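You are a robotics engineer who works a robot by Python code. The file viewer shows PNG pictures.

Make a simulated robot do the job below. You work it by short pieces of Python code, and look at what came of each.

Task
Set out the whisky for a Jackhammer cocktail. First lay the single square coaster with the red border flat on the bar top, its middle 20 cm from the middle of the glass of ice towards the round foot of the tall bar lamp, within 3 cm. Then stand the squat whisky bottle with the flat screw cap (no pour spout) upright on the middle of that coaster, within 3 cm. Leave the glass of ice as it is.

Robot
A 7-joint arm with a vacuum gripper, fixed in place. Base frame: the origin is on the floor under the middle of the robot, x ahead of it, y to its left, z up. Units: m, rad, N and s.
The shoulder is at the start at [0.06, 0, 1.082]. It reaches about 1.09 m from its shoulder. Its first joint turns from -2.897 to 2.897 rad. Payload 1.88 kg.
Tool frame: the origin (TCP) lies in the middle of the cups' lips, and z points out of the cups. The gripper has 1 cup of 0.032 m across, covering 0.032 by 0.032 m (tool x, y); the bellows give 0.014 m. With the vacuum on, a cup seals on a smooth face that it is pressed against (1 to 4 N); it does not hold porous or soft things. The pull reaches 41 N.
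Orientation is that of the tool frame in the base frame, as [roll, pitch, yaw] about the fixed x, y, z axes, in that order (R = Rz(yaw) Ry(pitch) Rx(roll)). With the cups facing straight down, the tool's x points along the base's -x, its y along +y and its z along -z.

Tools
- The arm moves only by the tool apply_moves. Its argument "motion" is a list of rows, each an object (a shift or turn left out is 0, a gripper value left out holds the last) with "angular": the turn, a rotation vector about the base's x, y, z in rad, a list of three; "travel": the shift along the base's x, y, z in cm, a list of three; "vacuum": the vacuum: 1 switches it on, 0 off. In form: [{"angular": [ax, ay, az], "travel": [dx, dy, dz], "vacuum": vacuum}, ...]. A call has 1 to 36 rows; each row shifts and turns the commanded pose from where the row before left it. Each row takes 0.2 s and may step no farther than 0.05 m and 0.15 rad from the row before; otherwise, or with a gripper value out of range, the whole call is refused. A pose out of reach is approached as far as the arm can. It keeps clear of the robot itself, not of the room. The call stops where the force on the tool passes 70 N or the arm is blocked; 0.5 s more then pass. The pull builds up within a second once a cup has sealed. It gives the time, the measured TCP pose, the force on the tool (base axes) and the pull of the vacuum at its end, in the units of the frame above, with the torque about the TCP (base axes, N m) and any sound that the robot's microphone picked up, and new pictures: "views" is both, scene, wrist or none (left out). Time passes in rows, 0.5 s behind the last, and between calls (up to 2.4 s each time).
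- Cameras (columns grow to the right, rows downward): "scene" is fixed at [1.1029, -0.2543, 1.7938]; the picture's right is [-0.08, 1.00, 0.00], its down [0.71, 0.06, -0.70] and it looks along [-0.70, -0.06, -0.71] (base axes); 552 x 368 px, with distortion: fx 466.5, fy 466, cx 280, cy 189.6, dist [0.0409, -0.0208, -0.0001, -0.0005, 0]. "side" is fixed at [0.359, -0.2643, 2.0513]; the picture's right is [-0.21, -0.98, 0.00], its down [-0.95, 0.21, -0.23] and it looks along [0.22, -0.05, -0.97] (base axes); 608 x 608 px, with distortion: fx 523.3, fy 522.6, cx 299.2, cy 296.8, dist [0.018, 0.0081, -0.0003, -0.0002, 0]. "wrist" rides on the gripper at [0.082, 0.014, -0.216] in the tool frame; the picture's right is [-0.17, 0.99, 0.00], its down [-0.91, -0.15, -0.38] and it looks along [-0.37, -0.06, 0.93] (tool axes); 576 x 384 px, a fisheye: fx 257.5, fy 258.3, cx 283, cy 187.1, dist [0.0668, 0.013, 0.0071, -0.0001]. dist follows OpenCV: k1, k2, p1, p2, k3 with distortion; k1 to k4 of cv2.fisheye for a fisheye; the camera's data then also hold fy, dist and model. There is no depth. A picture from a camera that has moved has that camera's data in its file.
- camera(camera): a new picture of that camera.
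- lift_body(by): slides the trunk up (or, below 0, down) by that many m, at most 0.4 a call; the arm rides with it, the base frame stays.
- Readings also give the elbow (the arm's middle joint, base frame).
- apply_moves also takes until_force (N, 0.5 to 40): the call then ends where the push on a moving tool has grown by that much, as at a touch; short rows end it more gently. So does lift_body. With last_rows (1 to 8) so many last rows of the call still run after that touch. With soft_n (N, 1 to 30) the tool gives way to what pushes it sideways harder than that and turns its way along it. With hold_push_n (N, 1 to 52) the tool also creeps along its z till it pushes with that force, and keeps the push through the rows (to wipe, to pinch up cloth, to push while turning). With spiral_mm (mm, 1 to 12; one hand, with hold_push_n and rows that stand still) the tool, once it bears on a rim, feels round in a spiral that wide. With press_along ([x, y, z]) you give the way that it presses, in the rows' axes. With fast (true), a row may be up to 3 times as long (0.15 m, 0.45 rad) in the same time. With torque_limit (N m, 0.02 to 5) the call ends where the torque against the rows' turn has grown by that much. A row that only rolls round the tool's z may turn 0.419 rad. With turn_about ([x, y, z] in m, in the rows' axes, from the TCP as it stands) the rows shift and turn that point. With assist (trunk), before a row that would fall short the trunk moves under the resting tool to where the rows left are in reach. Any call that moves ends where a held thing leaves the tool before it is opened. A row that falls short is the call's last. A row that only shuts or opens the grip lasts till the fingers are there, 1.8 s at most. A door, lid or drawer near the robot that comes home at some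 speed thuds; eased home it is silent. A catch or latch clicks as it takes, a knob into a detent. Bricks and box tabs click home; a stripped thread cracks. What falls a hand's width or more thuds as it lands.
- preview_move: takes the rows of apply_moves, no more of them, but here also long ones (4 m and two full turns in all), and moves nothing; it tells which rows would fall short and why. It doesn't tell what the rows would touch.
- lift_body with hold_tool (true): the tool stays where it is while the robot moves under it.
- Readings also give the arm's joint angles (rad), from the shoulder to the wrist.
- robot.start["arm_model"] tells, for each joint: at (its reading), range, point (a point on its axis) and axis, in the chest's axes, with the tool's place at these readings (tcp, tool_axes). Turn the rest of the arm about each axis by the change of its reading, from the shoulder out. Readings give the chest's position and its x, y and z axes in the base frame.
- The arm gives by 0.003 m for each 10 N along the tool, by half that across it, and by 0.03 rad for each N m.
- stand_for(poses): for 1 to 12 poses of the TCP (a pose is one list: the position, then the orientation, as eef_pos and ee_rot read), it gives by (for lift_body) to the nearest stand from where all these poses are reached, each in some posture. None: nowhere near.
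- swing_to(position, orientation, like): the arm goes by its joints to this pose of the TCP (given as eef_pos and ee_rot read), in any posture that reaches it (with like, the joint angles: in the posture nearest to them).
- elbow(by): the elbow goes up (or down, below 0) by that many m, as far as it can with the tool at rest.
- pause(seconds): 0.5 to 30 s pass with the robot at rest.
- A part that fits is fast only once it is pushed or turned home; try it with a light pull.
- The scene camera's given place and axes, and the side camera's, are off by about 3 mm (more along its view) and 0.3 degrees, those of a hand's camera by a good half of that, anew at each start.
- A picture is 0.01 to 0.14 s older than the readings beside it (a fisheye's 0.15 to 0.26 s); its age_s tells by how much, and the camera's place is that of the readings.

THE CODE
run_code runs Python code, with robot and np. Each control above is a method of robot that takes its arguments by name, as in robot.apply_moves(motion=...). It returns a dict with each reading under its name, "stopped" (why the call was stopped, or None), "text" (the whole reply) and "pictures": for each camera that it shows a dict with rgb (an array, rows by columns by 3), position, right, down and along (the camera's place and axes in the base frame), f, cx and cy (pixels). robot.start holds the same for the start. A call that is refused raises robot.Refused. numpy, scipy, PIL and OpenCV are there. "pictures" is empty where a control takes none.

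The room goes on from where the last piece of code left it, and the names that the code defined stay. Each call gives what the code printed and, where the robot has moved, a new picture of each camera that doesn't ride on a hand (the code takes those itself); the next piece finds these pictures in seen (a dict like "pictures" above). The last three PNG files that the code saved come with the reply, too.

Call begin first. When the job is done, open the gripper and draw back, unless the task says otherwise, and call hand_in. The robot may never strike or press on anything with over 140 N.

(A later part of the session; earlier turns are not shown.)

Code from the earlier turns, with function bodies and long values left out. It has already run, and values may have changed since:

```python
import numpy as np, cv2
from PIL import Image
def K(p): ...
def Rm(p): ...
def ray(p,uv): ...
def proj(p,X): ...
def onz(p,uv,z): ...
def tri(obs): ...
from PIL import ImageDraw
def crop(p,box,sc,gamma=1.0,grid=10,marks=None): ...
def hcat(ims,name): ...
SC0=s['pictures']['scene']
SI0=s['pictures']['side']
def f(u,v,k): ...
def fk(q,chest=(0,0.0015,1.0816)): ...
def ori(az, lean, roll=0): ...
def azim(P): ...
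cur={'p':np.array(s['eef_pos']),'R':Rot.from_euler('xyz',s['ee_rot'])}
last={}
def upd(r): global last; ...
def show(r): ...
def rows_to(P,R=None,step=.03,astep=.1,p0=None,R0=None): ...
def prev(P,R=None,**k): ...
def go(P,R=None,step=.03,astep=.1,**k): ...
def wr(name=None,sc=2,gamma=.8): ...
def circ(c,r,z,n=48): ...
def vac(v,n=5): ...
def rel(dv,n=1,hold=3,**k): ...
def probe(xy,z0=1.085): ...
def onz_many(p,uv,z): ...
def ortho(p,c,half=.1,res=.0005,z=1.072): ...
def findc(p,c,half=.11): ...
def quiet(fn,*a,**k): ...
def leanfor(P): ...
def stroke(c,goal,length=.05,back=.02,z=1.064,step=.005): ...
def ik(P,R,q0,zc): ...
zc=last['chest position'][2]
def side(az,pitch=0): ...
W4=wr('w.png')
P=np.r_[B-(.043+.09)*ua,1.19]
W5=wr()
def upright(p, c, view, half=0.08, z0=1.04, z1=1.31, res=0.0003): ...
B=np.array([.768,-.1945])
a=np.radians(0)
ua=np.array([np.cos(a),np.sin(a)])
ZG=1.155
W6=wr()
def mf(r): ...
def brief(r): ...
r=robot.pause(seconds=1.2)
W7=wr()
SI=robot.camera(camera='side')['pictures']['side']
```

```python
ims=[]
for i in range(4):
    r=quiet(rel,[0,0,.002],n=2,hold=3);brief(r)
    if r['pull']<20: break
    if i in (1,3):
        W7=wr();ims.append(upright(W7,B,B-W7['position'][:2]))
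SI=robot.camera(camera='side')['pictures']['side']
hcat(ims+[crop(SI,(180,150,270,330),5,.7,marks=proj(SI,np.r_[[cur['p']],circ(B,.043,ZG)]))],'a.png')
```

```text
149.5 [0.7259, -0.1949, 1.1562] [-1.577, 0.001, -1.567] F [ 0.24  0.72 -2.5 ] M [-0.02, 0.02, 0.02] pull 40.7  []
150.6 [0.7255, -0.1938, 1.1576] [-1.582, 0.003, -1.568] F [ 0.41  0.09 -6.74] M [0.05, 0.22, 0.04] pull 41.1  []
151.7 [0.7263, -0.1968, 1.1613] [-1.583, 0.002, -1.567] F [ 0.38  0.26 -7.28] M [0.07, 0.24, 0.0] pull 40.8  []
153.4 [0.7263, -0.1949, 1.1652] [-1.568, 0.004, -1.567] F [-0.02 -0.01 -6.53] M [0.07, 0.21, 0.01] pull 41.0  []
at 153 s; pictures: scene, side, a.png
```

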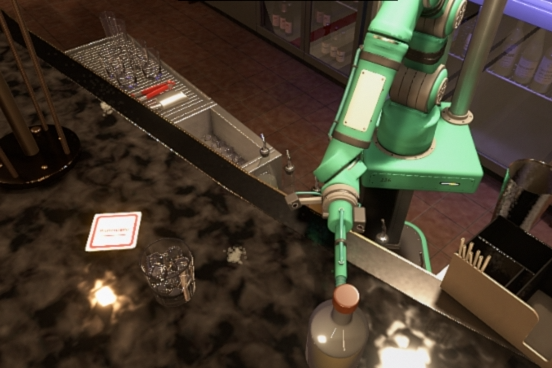

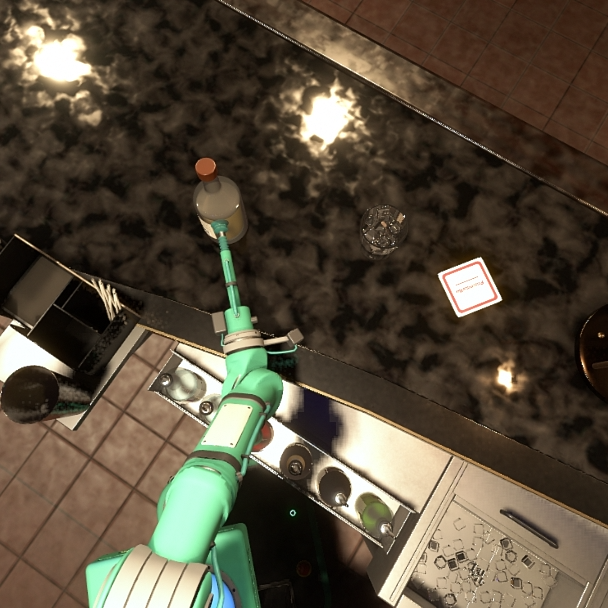

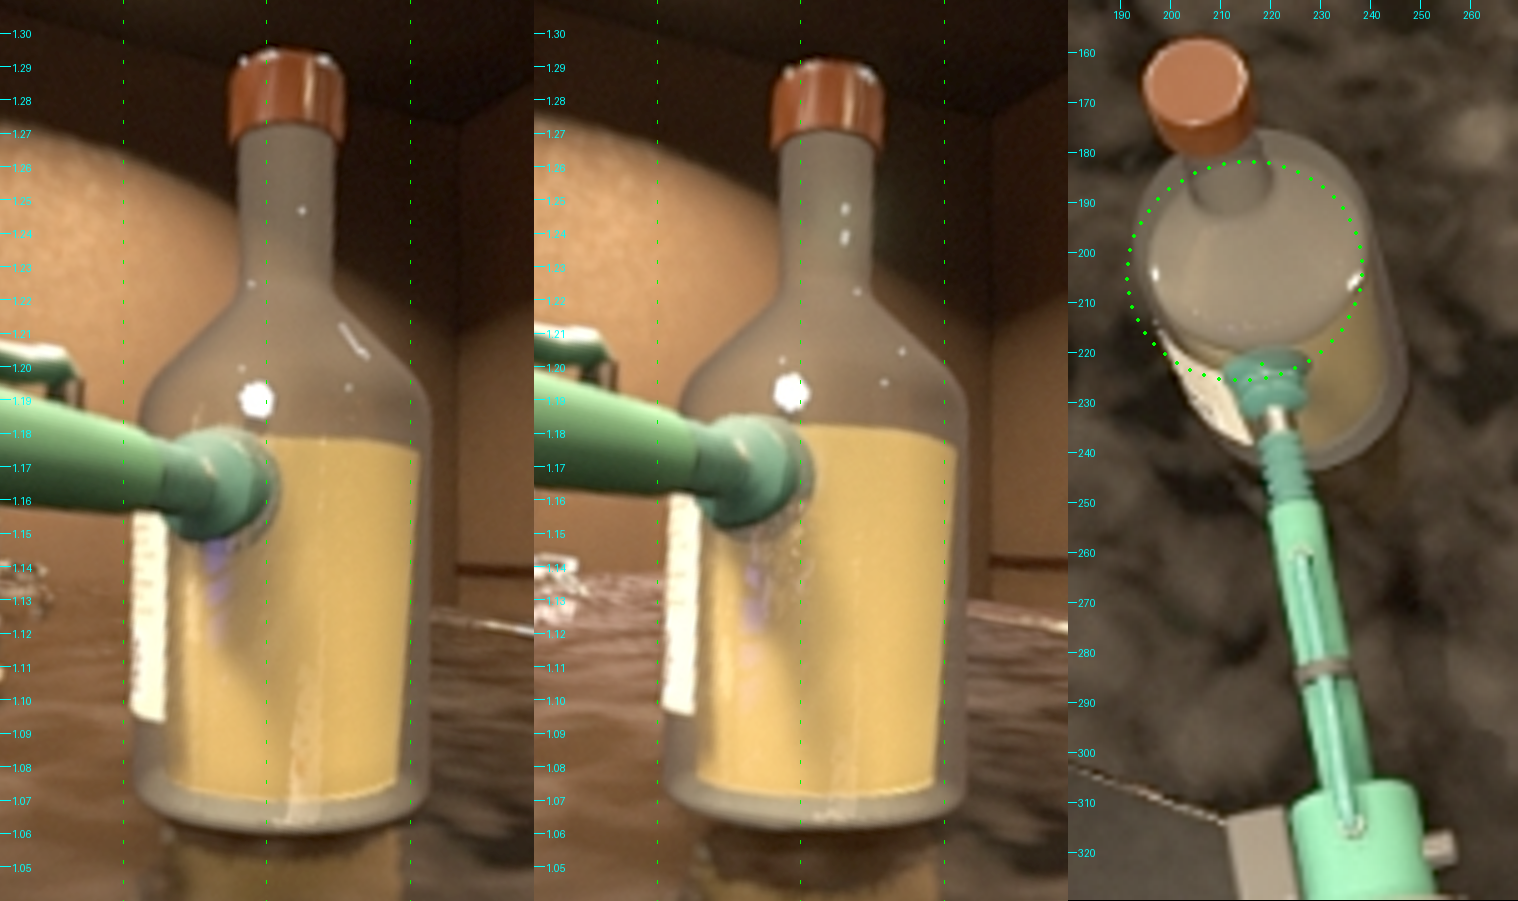

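```python
def capuv(p,guess,rad=24):
    u,v=proj(p,guess)[0];x0,y0=int(max(0,u-rad)),int(max(0,v-rad))
    a=p['rgb'][y0:int(v+rad),x0:int(u+rad)].astype(float)
    m=((a[...,0]>1.42*a[...,1])&(a[...,0]>70)).astype(np.uint8)
    m=cv2.morphologyEx(m,cv2.MORPH_CLOSE,np.ones((3,3),np.uint8))
    n,lab,st,_=cv2.connectedComponentsWithStats(m);k=1+np.argmax(st[1:,4])
    pts=np.argwhere(lab==k)[:,::-1].astype(np.int32);h=cv2.convexHull(pts);M=cv2.moments(h)
    return (x0+M['m10']/M['m00'],y0+M['m01']/M['m00']),M['m00']
def capxyz(S,SI,guess):
    (a,A1),(b,A2)=capuv(S,guess),capuv(SI,guess);X,e=tri([(S,a),(SI,b)]);return X,e[0],A1,A2
print('start',capxyz(SC0,SI0,[.768,-.194,1.27]))
def cams(): return robot.camera(camera='scene')['pictures']['scene'],robot.camera(camera='side')['pictures']['side']
def tilt(show_=True):
    S,SI=cams();zt=cur['R'].as_matrix()[:,2];h=zt[:2]/np.linalg.norm(zt[:2])
    X,e,A1,A2=capxyz(S,SI,cur['p']+np.r_[h*.05,.11]);dv=X-cur['p']
    out=(dv[:2]@h,dv[1]*h[0]-dv[0]*h[1],dv[2])
    if show_: print('cap',X.round(4),'rel(fwd,left,up)',np.round(out,4),round(e,4),A1,A2)
    return X,out,S,SI
tilt()
for i in range(3):
    r=quiet(rel,[0,0,.0025],n=2,hold=3);brief(r)
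    if r['pull']<20: break
    X,out,S,SI=tilt()
W7=wr()
hcat([upright(W7,B,B-W7['position'][:2]),crop(SI,(180,140,270,320),5,.7),crop(S,(300,260,390,368),5,.7)],'a.png')
```

```text
start (array([ 0.76540028, -0.19229806,  1.27439977]), 0.0019091690617097754, 986.5, 384.0)
cap [ 0.78   -0.1997  1.2667] rel(fwd,left,up) [ 0.0537 -0.005   0.1015] 0.0007 494.0 384.5
155.1 [0.7259, -0.1939, 1.1667] [-1.57, 0.006, -1.567] F [ 0.52 -0.29 -7.3 ] M [0.08, 0.26, 0.03] pull 40.5  []
cap [ 0.782  -0.1993  1.2665] rel(fwd,left,up) [ 0.056  -0.0056  0.0998] 0.0003 513.0 385.5
156.2 [0.7254, -0.1952, 1.1689] [-1.574, 0.005, -1.567] F [ 0.77 -0.06 -7.45] M [0.09, 0.28, -0.03] pull 40.4  []
cap [ 0.7835 -0.1985  1.2715] rel(fwd,left,up) [ 0.0581 -0.0035  0.1026] 0.0003 660.5 388.5
157.3 [0.7272, -0.1936, 1.1713] [-1.574, 0.005, -1.567] F [ 0.24 -0.4  -7.91] M [0.08, 0.29, -0.01] pull 41.0  []
cap [ 0.7863 -0.1982  1.2725] rel(fwd,left,up) [ 0.0591 -0.0048  0.1012] 0.0006 653.0 381.5
at 157 s; pictures: scene, side, a.png
```

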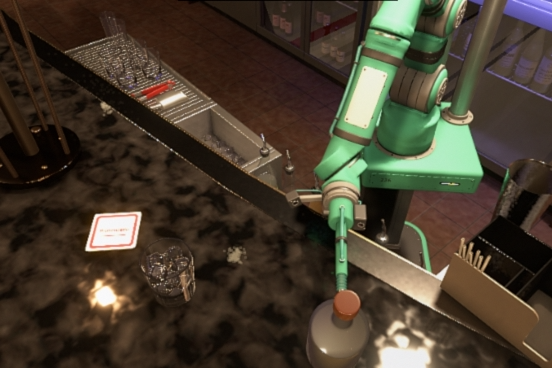

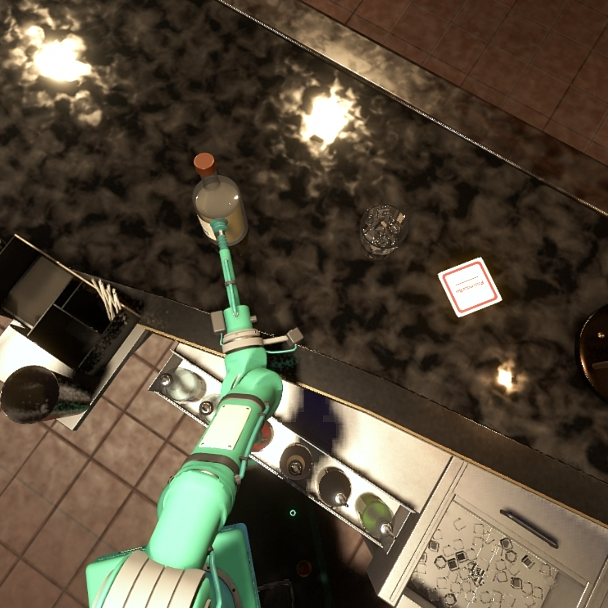

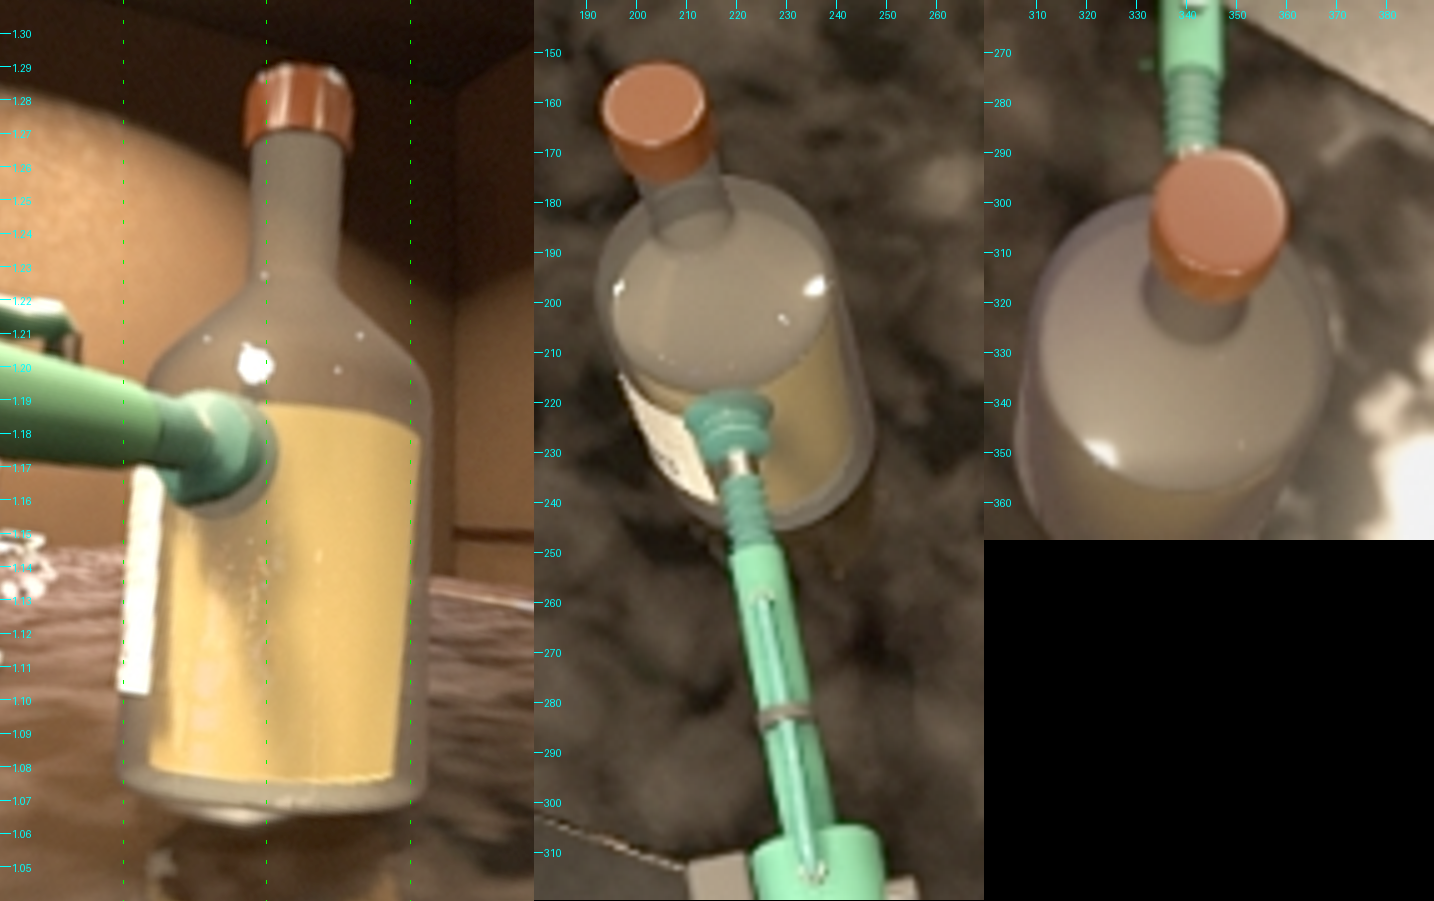

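```python
for i in range(4):
    r=quiet(rel,[0,0,.003],n=2,hold=4);brief(r)
    if r['pull']<20: break
    X,out,S,SI=tilt()
    if out[0]>.072: break
W7=wr()
hcat([upright(W7,B,B-W7['position'][:2]),crop(SI,(180,140,270,320),5,.7),crop(S,(300,260,390,368),5,.7)],'a.png')
```

```text
158.6 [0.7266, -0.1938, 1.1746] [-1.574, 0.007, -1.567] F [ 0.37  0.27 -7.72] M [0.1, 0.28, 0.04] pull 40.3  []
cap [ 0.7889 -0.1981  1.2748] rel(fwd,left,up) [ 0.0623 -0.0045  0.1002] 0.0008 543.0 393.0
159.9 [0.7259, -0.1939, 1.1762] [-1.576, 0.003, -1.567] F [-0.15  0.39 -8.82] M [0.12, 0.39, 0.02] pull 40.9  []
cap [ 0.7899 -0.1971  1.2776] rel(fwd,left,up) [ 0.064  -0.0035  0.1014] 0.0009 511.0 388.0
161.2 [0.7261, -0.1942, 1.1799] [-1.576, 0.003, -1.567] F [ 0.03 -0.05 -8.88] M [0.11, 0.37, 0.01] pull 40.8  []
cap [ 0.7895 -0.1979  1.2805] rel(fwd,left,up) [ 0.0634 -0.004   0.1006] 0.0007 493.5 391.5
162.5 [0.7268, -0.1943, 1.1828] [-1.576, 0.003, -1.567] F [ 0.02  0.04 -8.66] M [0.1, 0.35, -0.02] pull 41.3  []
cap [ 0.7897 -0.1976  1.2833] rel(fwd,left,up) [ 0.0629 -0.0036  0.1005] 0.0009 496.5 395.5
at 163 s; pictures: scene, side, a.png
```

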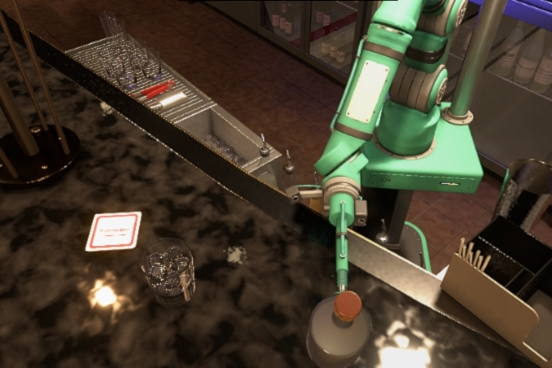

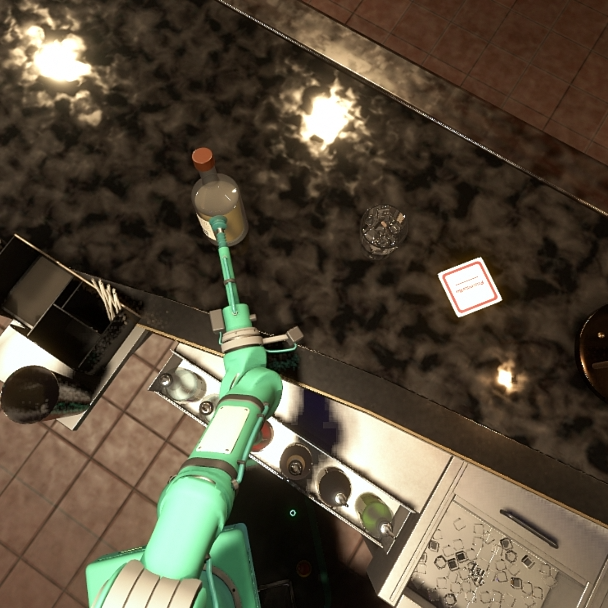

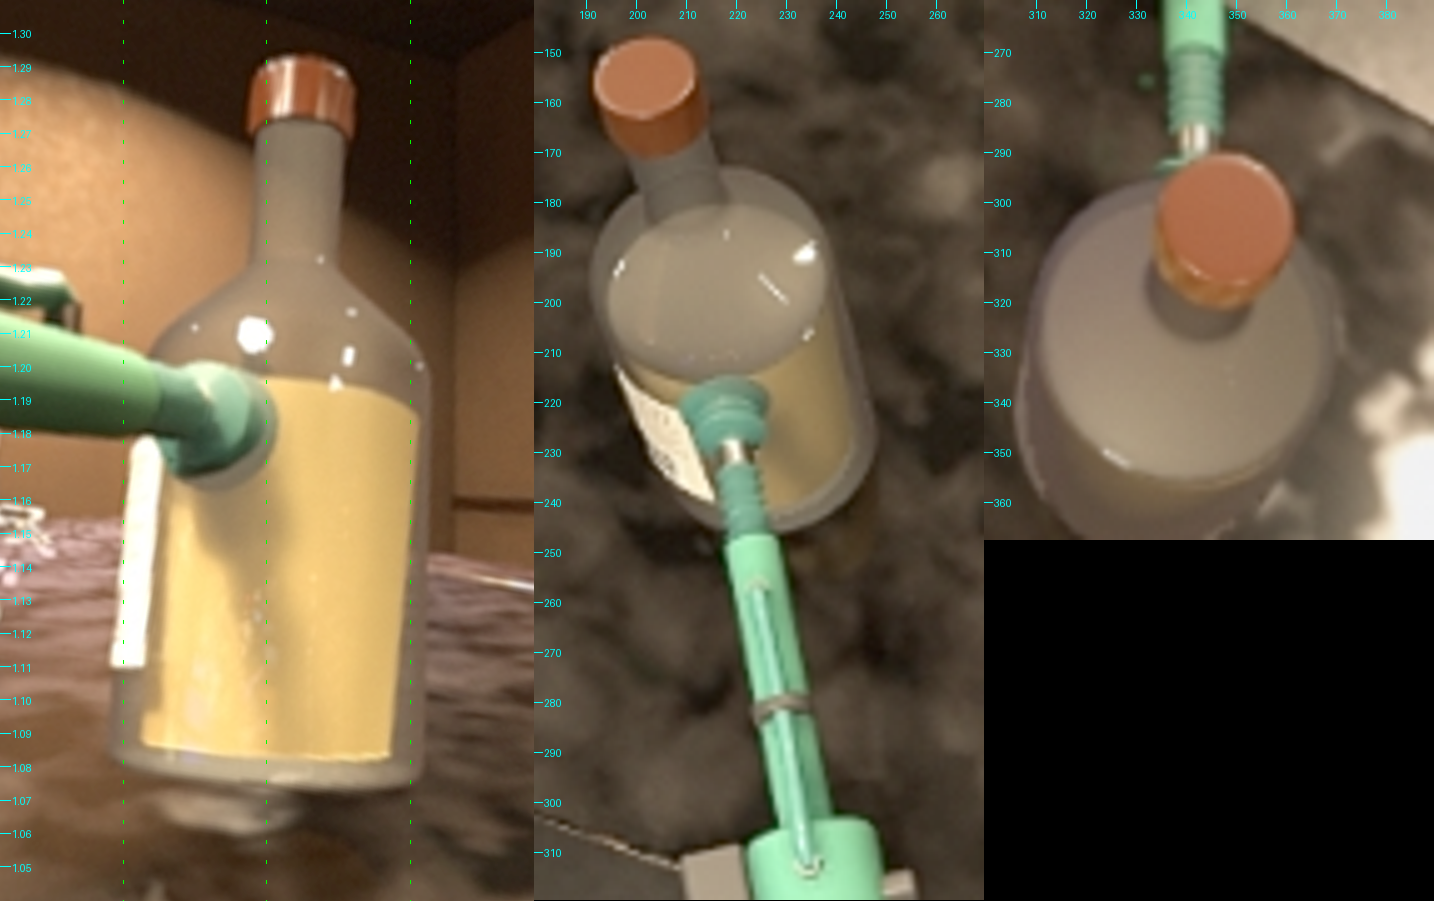

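```python
ZC=1.187
def tcp_for(cen,azd,z=ZC):
    a=np.radians(azd);return np.r_[np.array(cen)-.043*np.array([np.cos(a),np.sin(a)]),z],side(a)
WP=[((.66,-.262),-12),((.56,-.352),-26),((.518,-.45),-37),((.515,-.54),-42),((.534,-.636),-45)]
rows=[];p0,R0=cur['p'],cur['R']
for cen,azd in WP:
    P,R=tcp_for(cen,azd);rows+=rows_to(P,R,step=.03,astep=.1,p0=p0,R0=R0);p0,R0=P,R
    q,e=ik(P,R,last['joint angles'],zc);print(P.round(3),q.round(2),round(e,4))
print(len(rows),robot.preview_move(motion=rows)['text'])
def smooth(P,R,n,hold=1,**k):
    dp=np.array(P)-cur['p'];rv=(R*cur['R'].inv()).as_rotvec()
    w=np.minimum(1,np.minimum(np.arange(1,n+1),np.arange(n,0,-1))/5.);w=w/w.sum()
    rows=[{'travel':[float(x) for x in dp*100*a],'angular':[float(x) for x in rv*a]} for a in w]+[{}]*hold
    r=robot.apply_moves(motion=rows,**k);upd(r);brief(r);return r
```

```text
[ 0.618 -0.253  1.187] [ 0.63 -0.17  0.67  2.12 -0.12 -1.29 -0.98] 0.0
[ 0.521 -0.333  1.187] [ 0.82 -0.28  0.67  2.26 -0.04 -1.32 -1.01] 0.0
[ 0.484 -0.424  1.187] [ 0.93 -0.22  0.67  2.18  0.03 -1.28 -1.06] 0.0
[ 0.483 -0.511  1.187] [ 1.   -0.07  0.65  2.    0.02 -1.21 -1.07] 0.0
[ 0.504 -0.606  1.187] [ 1.04  0.13  0.59  1.76 -0.02 -1.1  -1.08] 0.0
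21 every row is in reach
at 163 s; pictures: scene, side
```

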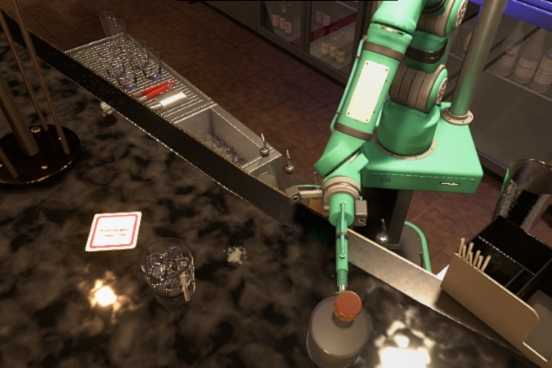

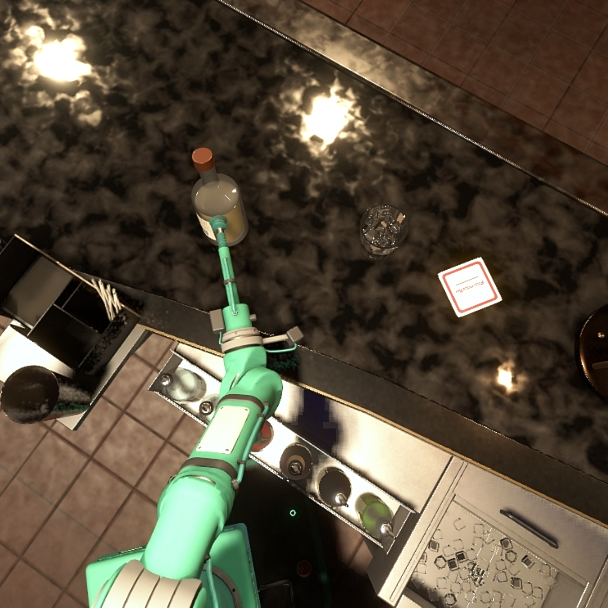

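```python
r=quiet(rel,[0,0,.003],n=2,hold=0)
for cen,azd in WP[:2]:
    r=smooth(*tcp_for(cen,azd),n=28)
    if r['pull']<20 or r['stopped']: break
    X,out,S,SI=tilt()
    print(r['joint angles'],r['elbow'])
    if out[0]>.072: break
W7=wr();cb=cur['p'][:2]+.043*cur['R'].as_matrix()[:2,2]
upright(W7,cb,cb-W7['position'][:2]).save('a.png')
```

```text
169.1 [0.6161, -0.2518, 1.1859] [-1.565, -0.006, -1.783] F [ 0.1  0.  -8.5] M [0.21, 0.36, 0.0] pull 40.1  []
cap [ 0.6795 -0.2684  1.2868] rel(fwd,left,up) [ 0.0655 -0.0029  0.1009] 0.0005 486.5 426.0
[0.63, -0.188, 0.675, 2.114, -0.122, -1.276, -0.981] [0.1316, -0.0521, 1.4945]
175.3 [0.5234, -0.3333, 1.1881] [-1.573, 0.002, -2.029] F [ 0.6 -0.4 -8.6] M [0.28, 0.29, 0.0] pull 41.0  []
cap [ 0.5749 -0.3656  1.2804] rel(fwd,left,up) [ 0.0605 -0.0062  0.0923] 0.0006 460.0 294.5
[0.808, -0.298, 0.698, 2.232, -0.038, -1.285, -1.019] [0.0983, -0.0384, 1.5026]
at 175 s; pictures: scene, side, a.png
```

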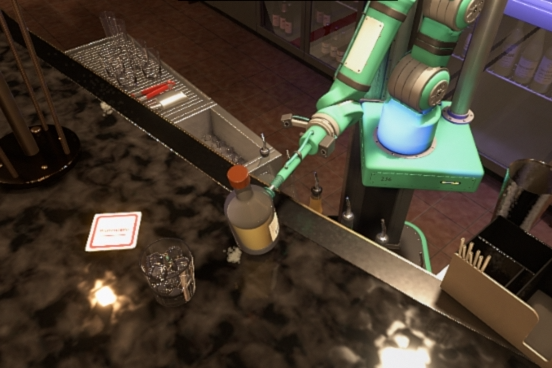

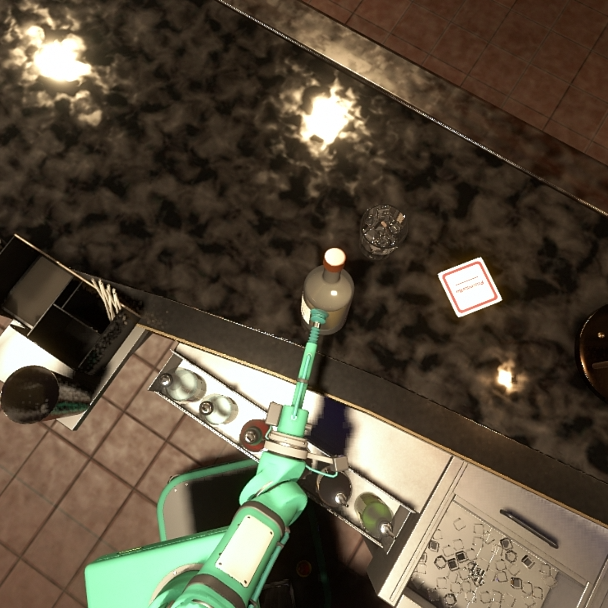

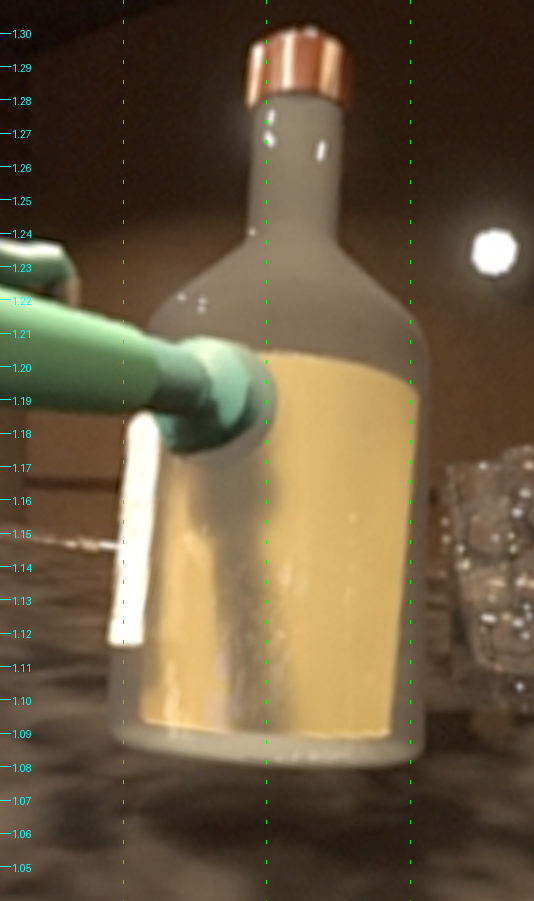

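```python
CC=np.array([.534,-.636]);aF=np.radians(-45);uF=np.array([np.cos(aF),np.sin(aF)]);lF=np.array([-uF[1],uF[0]])
Pfin=CC-.0415*uF+.004*lF
ok=True
for cen,azd in WP[2:4]:
    r=smooth(*tcp_for(cen,azd,1.188),n=24)
    if r['pull']<20 or r['stopped']: ok=False;break
if ok:
    r=smooth(np.r_[Pfin+.018*uF,1.188],side(aF),n=28,hold=3)
    X,out,S,SI=tilt()
    W7=wr();mk=np.r_[circ(CC,.042,1.072)]
    hcat([upright(W7,CC,CC-W7['position'][:2]),crop(S,(60,130,170,270),5,.7,marks=proj(S,mk)),crop(SI,(425,230,525,340),5,.7,marks=proj(SI,mk))],'a.png')
```

```text
180.5 [0.4825, -0.4237, 1.1881] [-1.571, 0.003, -2.216] F [-0.5  0.3 -8.8] M [0.29, 0.25, 0.01] pull 40.6  []
185.6 [0.482, -0.5115, 1.1874] [-1.575, -0.001, -2.296] F [ 0.6 -0.6 -8.8] M [0.34, 0.23, 0.01] pull 40.8  []
191.9 [0.5217, -0.6164, 1.1881] [-1.565, -0.004, -2.364] F [-0.16  0.12 -8.57] M [0.37, 0.21, -0.02] pull 40.8  []
cap [ 0.5641 -0.6653  1.2852] rel(fwd,left,up) [ 0.0646 -0.0041  0.0971] 0.0015 463.5 491.5
at 192 s; pictures: scene, side, a.png
```

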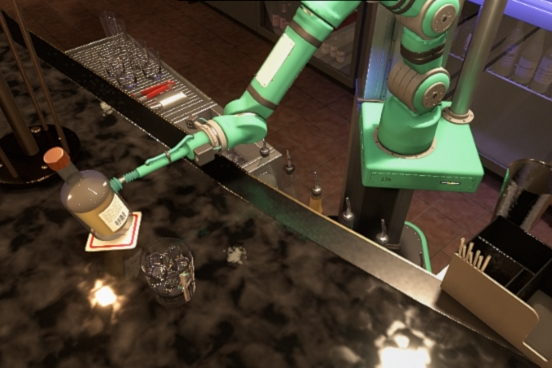

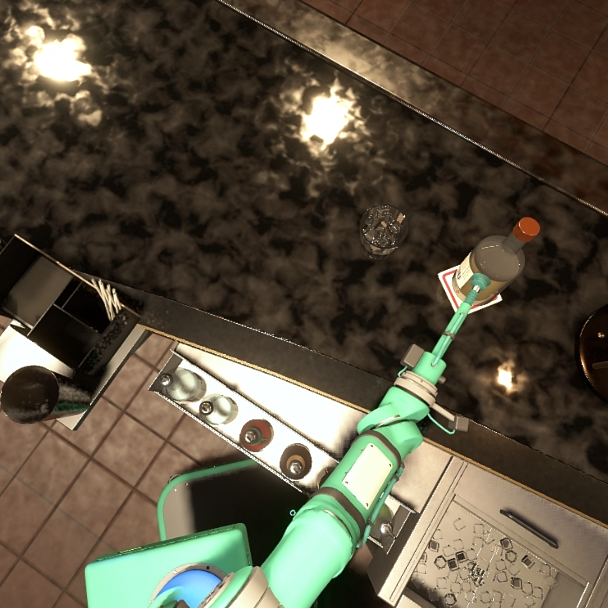

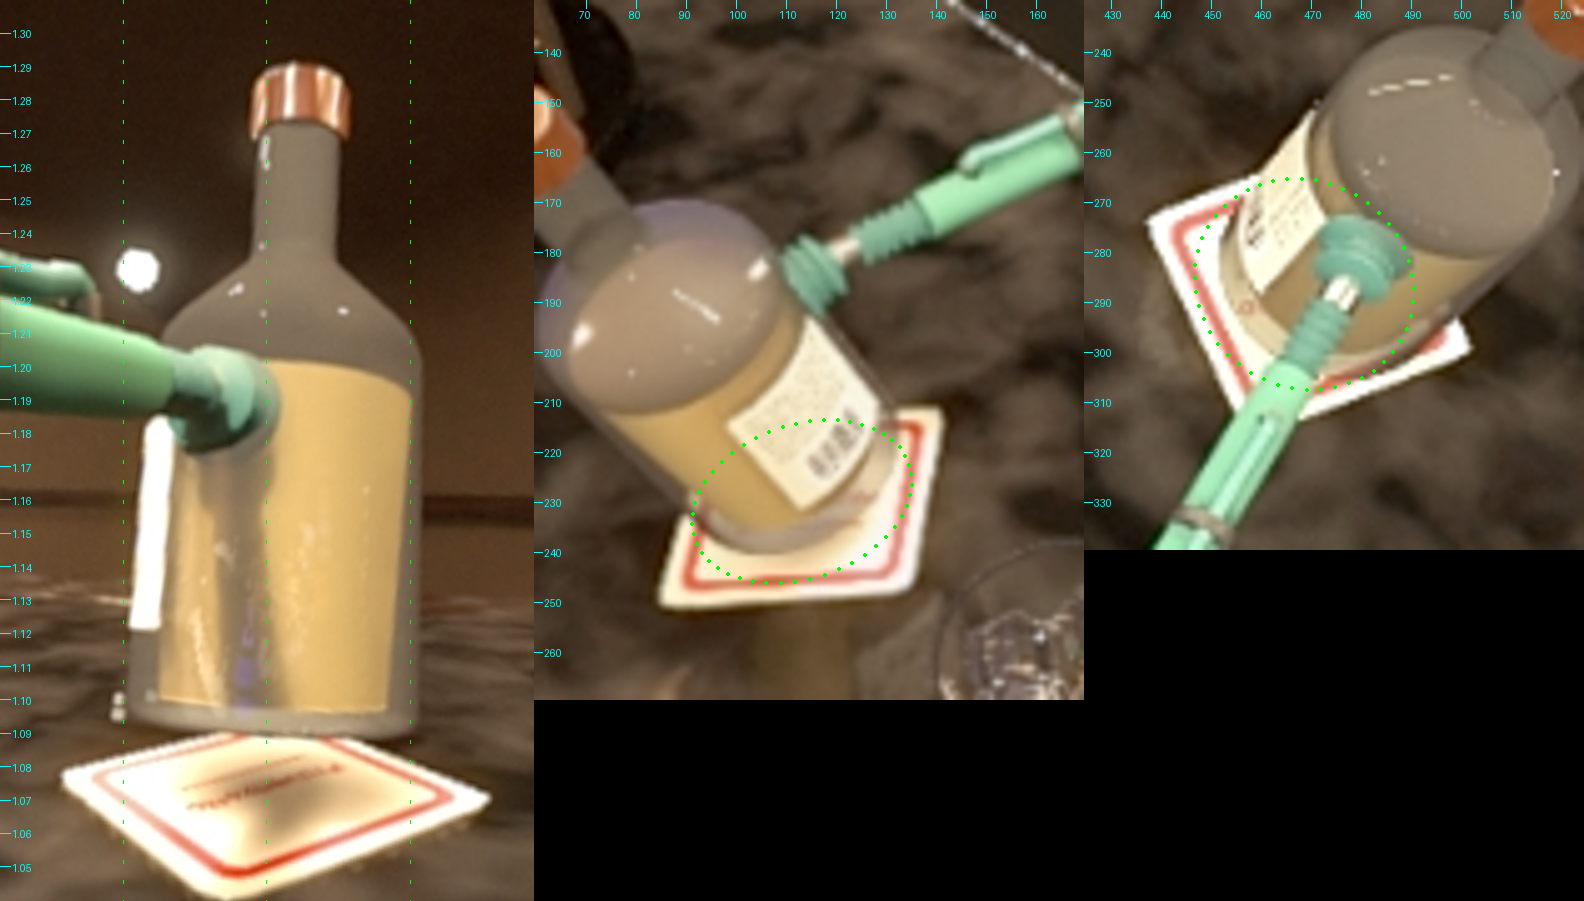

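```python
r=quiet(rel,[0,0,-.010],n=6,hold=3);brief(r)
for i in range(6):
    r=quiet(rel,np.r_[-.003*uF,-.0031],n=3,hold=3);brief(r)
    if r['pull']<20 or mf(r)[2]>-1: break
X,out,S,SI=tilt()
W7=wr()
hcat([upright(W7,CC,CC-W7['position'][:2]),crop(S,(60,130,170,270),5,.7,marks=proj(S,mk)),crop(SI,(425,230,525,340),5,.7,marks=proj(SI,mk))],'a.png')
```

```text
193.8 [0.5237, -0.6176, 1.1779] [-1.565, -0.004, -2.364] F [ 0.24  0.2  -8.73] M [0.39, 0.21, 0.0] pull 40.7  []
195.1 [0.5204, -0.6142, 1.1753] [-1.56, -0.002, -2.362] F [ 0.1  0.5 -7.3] M [0.35, 0.11, 0.02] pull 40.8  []
196.6 [0.5182, -0.6135, 1.1738] [-1.552, -0.001, -2.36] F [ 1.   -0.87 -1.11] M [-0.03, -0.14, 0.0] pull 41.2  []
197.9 [0.5166, -0.6106, 1.171] [-1.552, -0.003, -2.36] F [-0.27  0.54  2.08] M [-0.07, -0.1, 0.01] pull 40.7  []
cap [ 0.5515 -0.6557  1.2737] rel(fwd,left,up) [ 0.0566 -0.007   0.1027] 0.0013 432.0 484.5
at 198 s; pictures: scene, side, a.png
```

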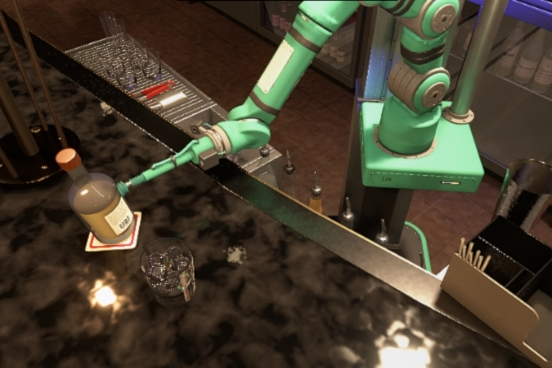

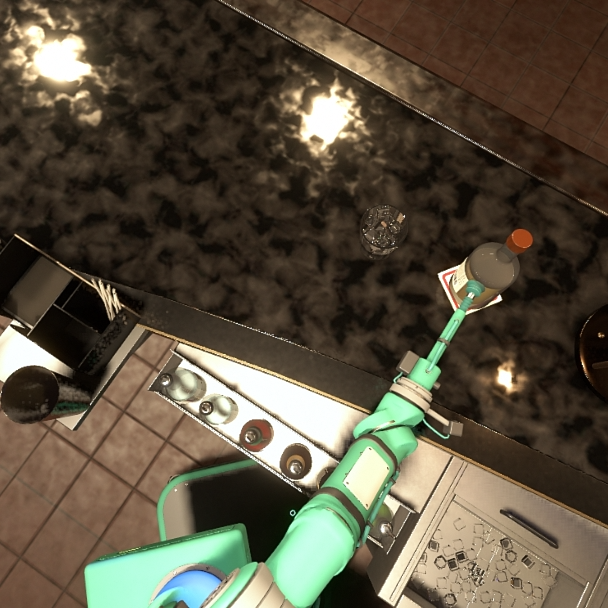

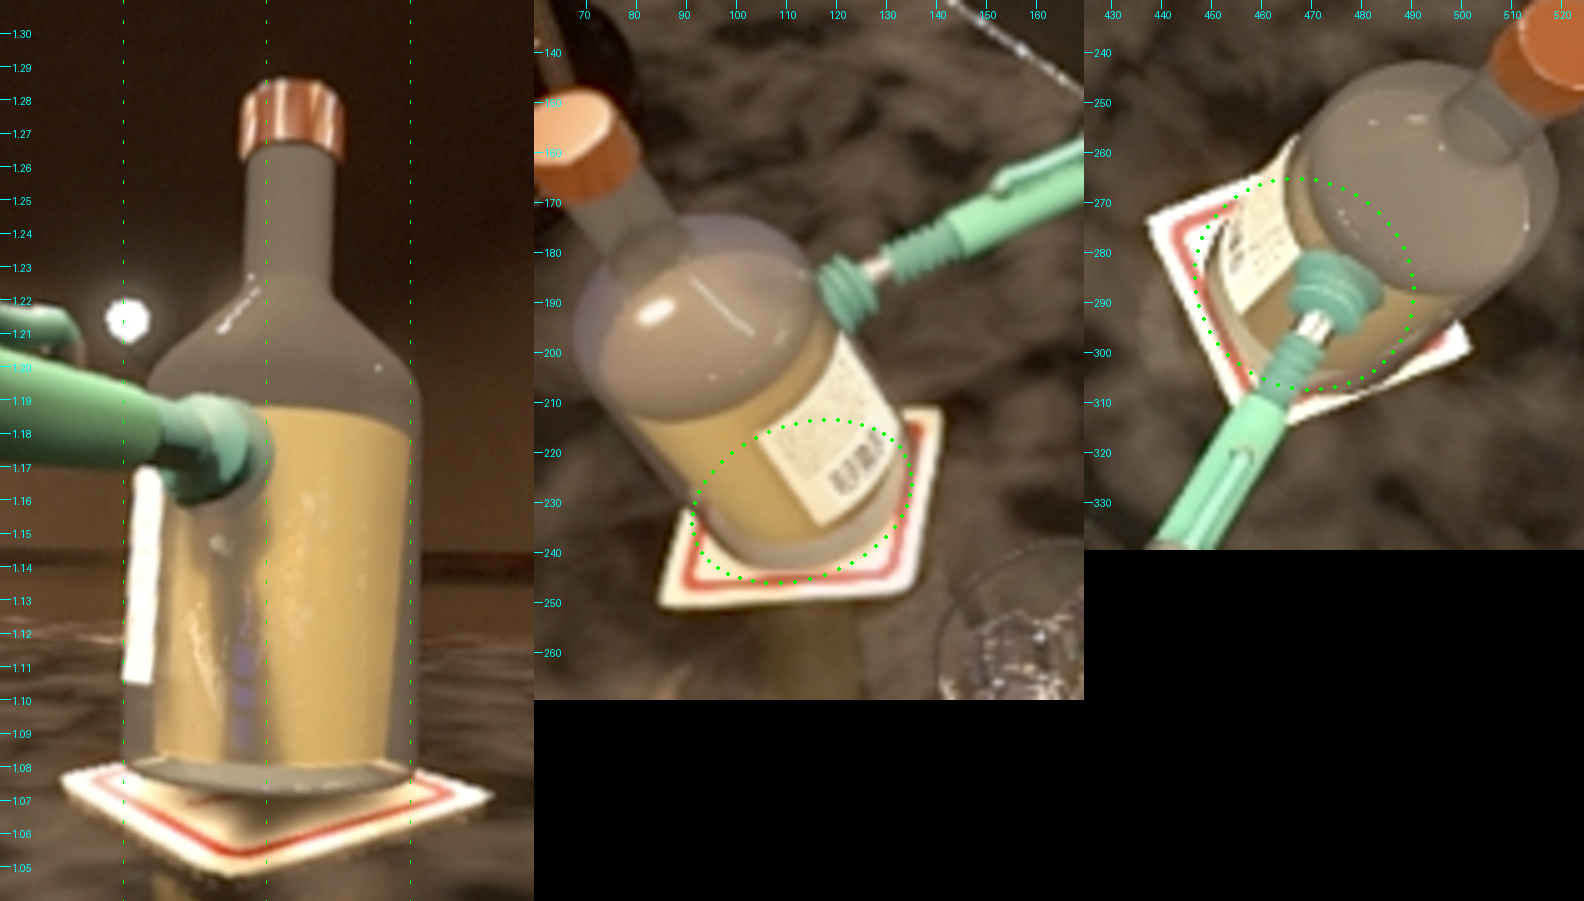

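```python
for i in range(8):
    F=mf(r);Ff=F[:2]@uF
    dz=-.002 if F[2]<0 else -.0008
    if F[2]>3: dz=0
    db=.0025 if Ff<1.5 else .001
    r=quiet(rel,np.r_[-db*uF,dz],n=2,hold=4);brief(r)
    X,out,S,SI=tilt()
    if r['pull']<20 or out[0]<.0435 or cur['p'][2]<1.158: break
W7=wr()
hcat([upright(W7,CC,CC-W7['position'][:2]),crop(S,(60,130,170,270),5,.7,marks=proj(S,mk)),crop(SI,(425,230,525,340),5,.7,marks=proj(SI,mk))],'a.png')
```

```text
199.2 [0.514, -0.6098, 1.171] [-1.554, -0.001, -2.36] F [ 0.25 -0.12  0.07] M [-0.05, -0.12, 0.04] pull 40.4  []
cap [ 0.5479 -0.6524  1.2738] rel(fwd,left,up) [ 0.0541 -0.0059  0.1028] 0.0013 436.0 488.0
200.5 [0.5125, -0.6069, 1.168] [-1.554, -0.001, -2.36] F [ 1.57 -1.77 -2.57] M [-0.12, -0.17, 0.04] pull 40.8  []
cap [ 0.5455 -0.6499  1.2732] rel(fwd,left,up) [ 0.0537 -0.0069  0.1052] 0.0013 432.5 490.5
201.8 [0.5115, -0.6066, 1.1681] [-1.551, -0.004, -2.362] F [ 0.46 -0.71  0.06] M [-0.14, -0.18, 0.01] pull 41.0  []
cap [ 0.5433 -0.6472  1.2735] rel(fwd,left,up) [ 0.0512 -0.006   0.1054] 0.0013 427.5 489.5
203.1 [0.5104, -0.6057, 1.1664] [-1.551, -0.002, -2.361] F [ 0.85 -1.34 -1.14] M [-0.09, -0.17, 0.05] pull 40.8  []
cap [ 0.5409 -0.6451  1.2733] rel(fwd,left,up) [ 0.0495 -0.006   0.1069] 0.0013 425.5 486.5
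204.4 [0.509, -0.6024, 1.1639] [-1.549, -0.006, -2.361] F [ 0.27 -0.49 -0.26] M [-0.18, -0.21, 0.03] pull 40.4  []
cap [ 0.5389 -0.6431  1.2728] rel(fwd,left,up) [ 0.0499 -0.0074  0.1089] 0.0012 421.5 489.0
205.7 [0.5071, -0.602, 1.1618] [-1.549, -0.006, -2.361] F [ 0.47 -0.1   0.14] M [-0.16, -0.2, 0.06] pull 41.2  []
cap [ 0.5342 -0.6387  1.2719] rel(fwd,left,up) [ 0.0451 -0.0065  0.1101] 0.0014 413.5 487.0
207.0 [0.5067, -0.6004, 1.16] [-1.549, -0.006, -2.361] F [ 0.56 -1.22 -1.28] M [-0.19, -0.23, 0.03] pull 40.3  []
cap [ 0.5319 -0.6363  1.2718] rel(fwd,left,up) [ 0.0432 -0.0073  0.1118] 0.0014 413.0 493.0
at 207 s; pictures: scene, side, a.png
```

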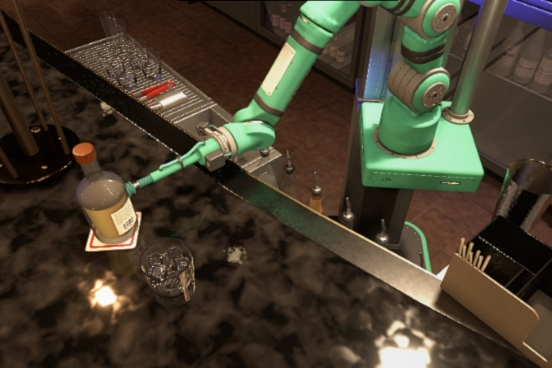

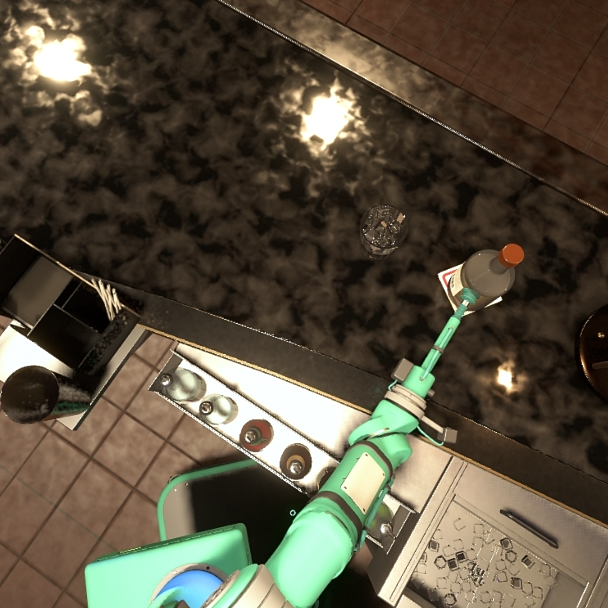

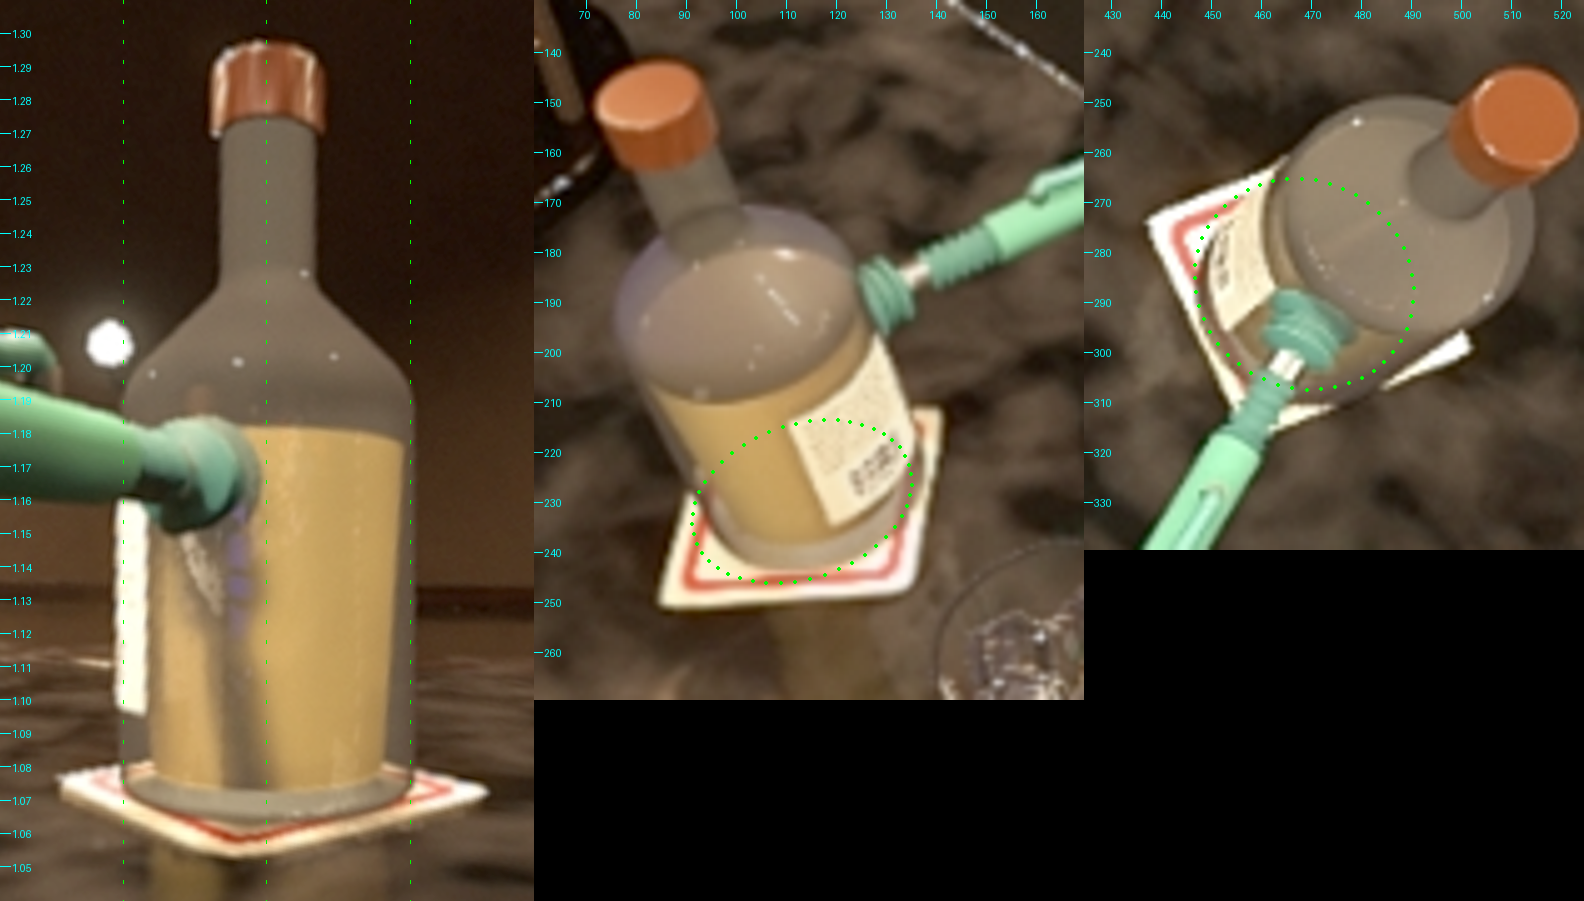

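```python
r=quiet(rel,np.r_[-.001*uF,-.002],n=2,hold=4);brief(r);tilt()
r=quiet(vac,0,7);brief(r);tilt()
assert r['pull']<2
r=quiet(rel,np.r_[-.015*uF,0],n=6,hold=2);brief(r)
r=quiet(rel,np.r_[-.05*uF,.01],n=8,hold=2);brief(r)
S,SI=cams();print(capxyz(S,SI,[*CC,1.272]))
W7=wr()
hcat([upright(W7,CC,CC-W7['position'][:2]),crop(S,(60,130,170,270),5,.7,marks=proj(S,mk)),crop(SI,(425,230,525,340),5,.7,marks=proj(SI,mk))],'a.png')
```

```text
208.3 [0.5055, -0.6002, 1.1596] [-1.548, -0.003, -2.363] F [ 0.78 -2.24 -1.04] M [-0.2, -0.23, -0.01] pull 40.8  []
cap [ 0.5293 -0.6353  1.2712] rel(fwd,left,up) [ 0.0417 -0.0078  0.1116] 0.0016 410.5 484.5
211.2 [0.505, -0.6006, 1.1577] [-1.566, 0.0, -2.363] F [-0.04  0.29 -0.38] M [-0.03, 0.0, 0.02] pull 0.0  []
cap [ 0.5275 -0.6328  1.2709] rel(fwd,left,up) [ 0.0387 -0.0066  0.1132] 0.0015 409.5 482.5
212.9 [0.4926, -0.5886, 1.1584] [-1.566, 0.0, -2.363] F [-0.22  0.27 -0.04] M [-0.05, 0.01, 0.01] pull 0.1  []
215.3 [0.4592, -0.5547, 1.167] [-1.566, 0.0, -2.363] F [-0.1   0.16  0.33] M [-0.01, 0.0, 0.01] pull 0.1  []
(array([ 0.52745855, -0.63291386,  1.27089424]), 0.0015108116943690028, 410.0, 486.0)
at 215 s; pictures: scene, side, a.png
```

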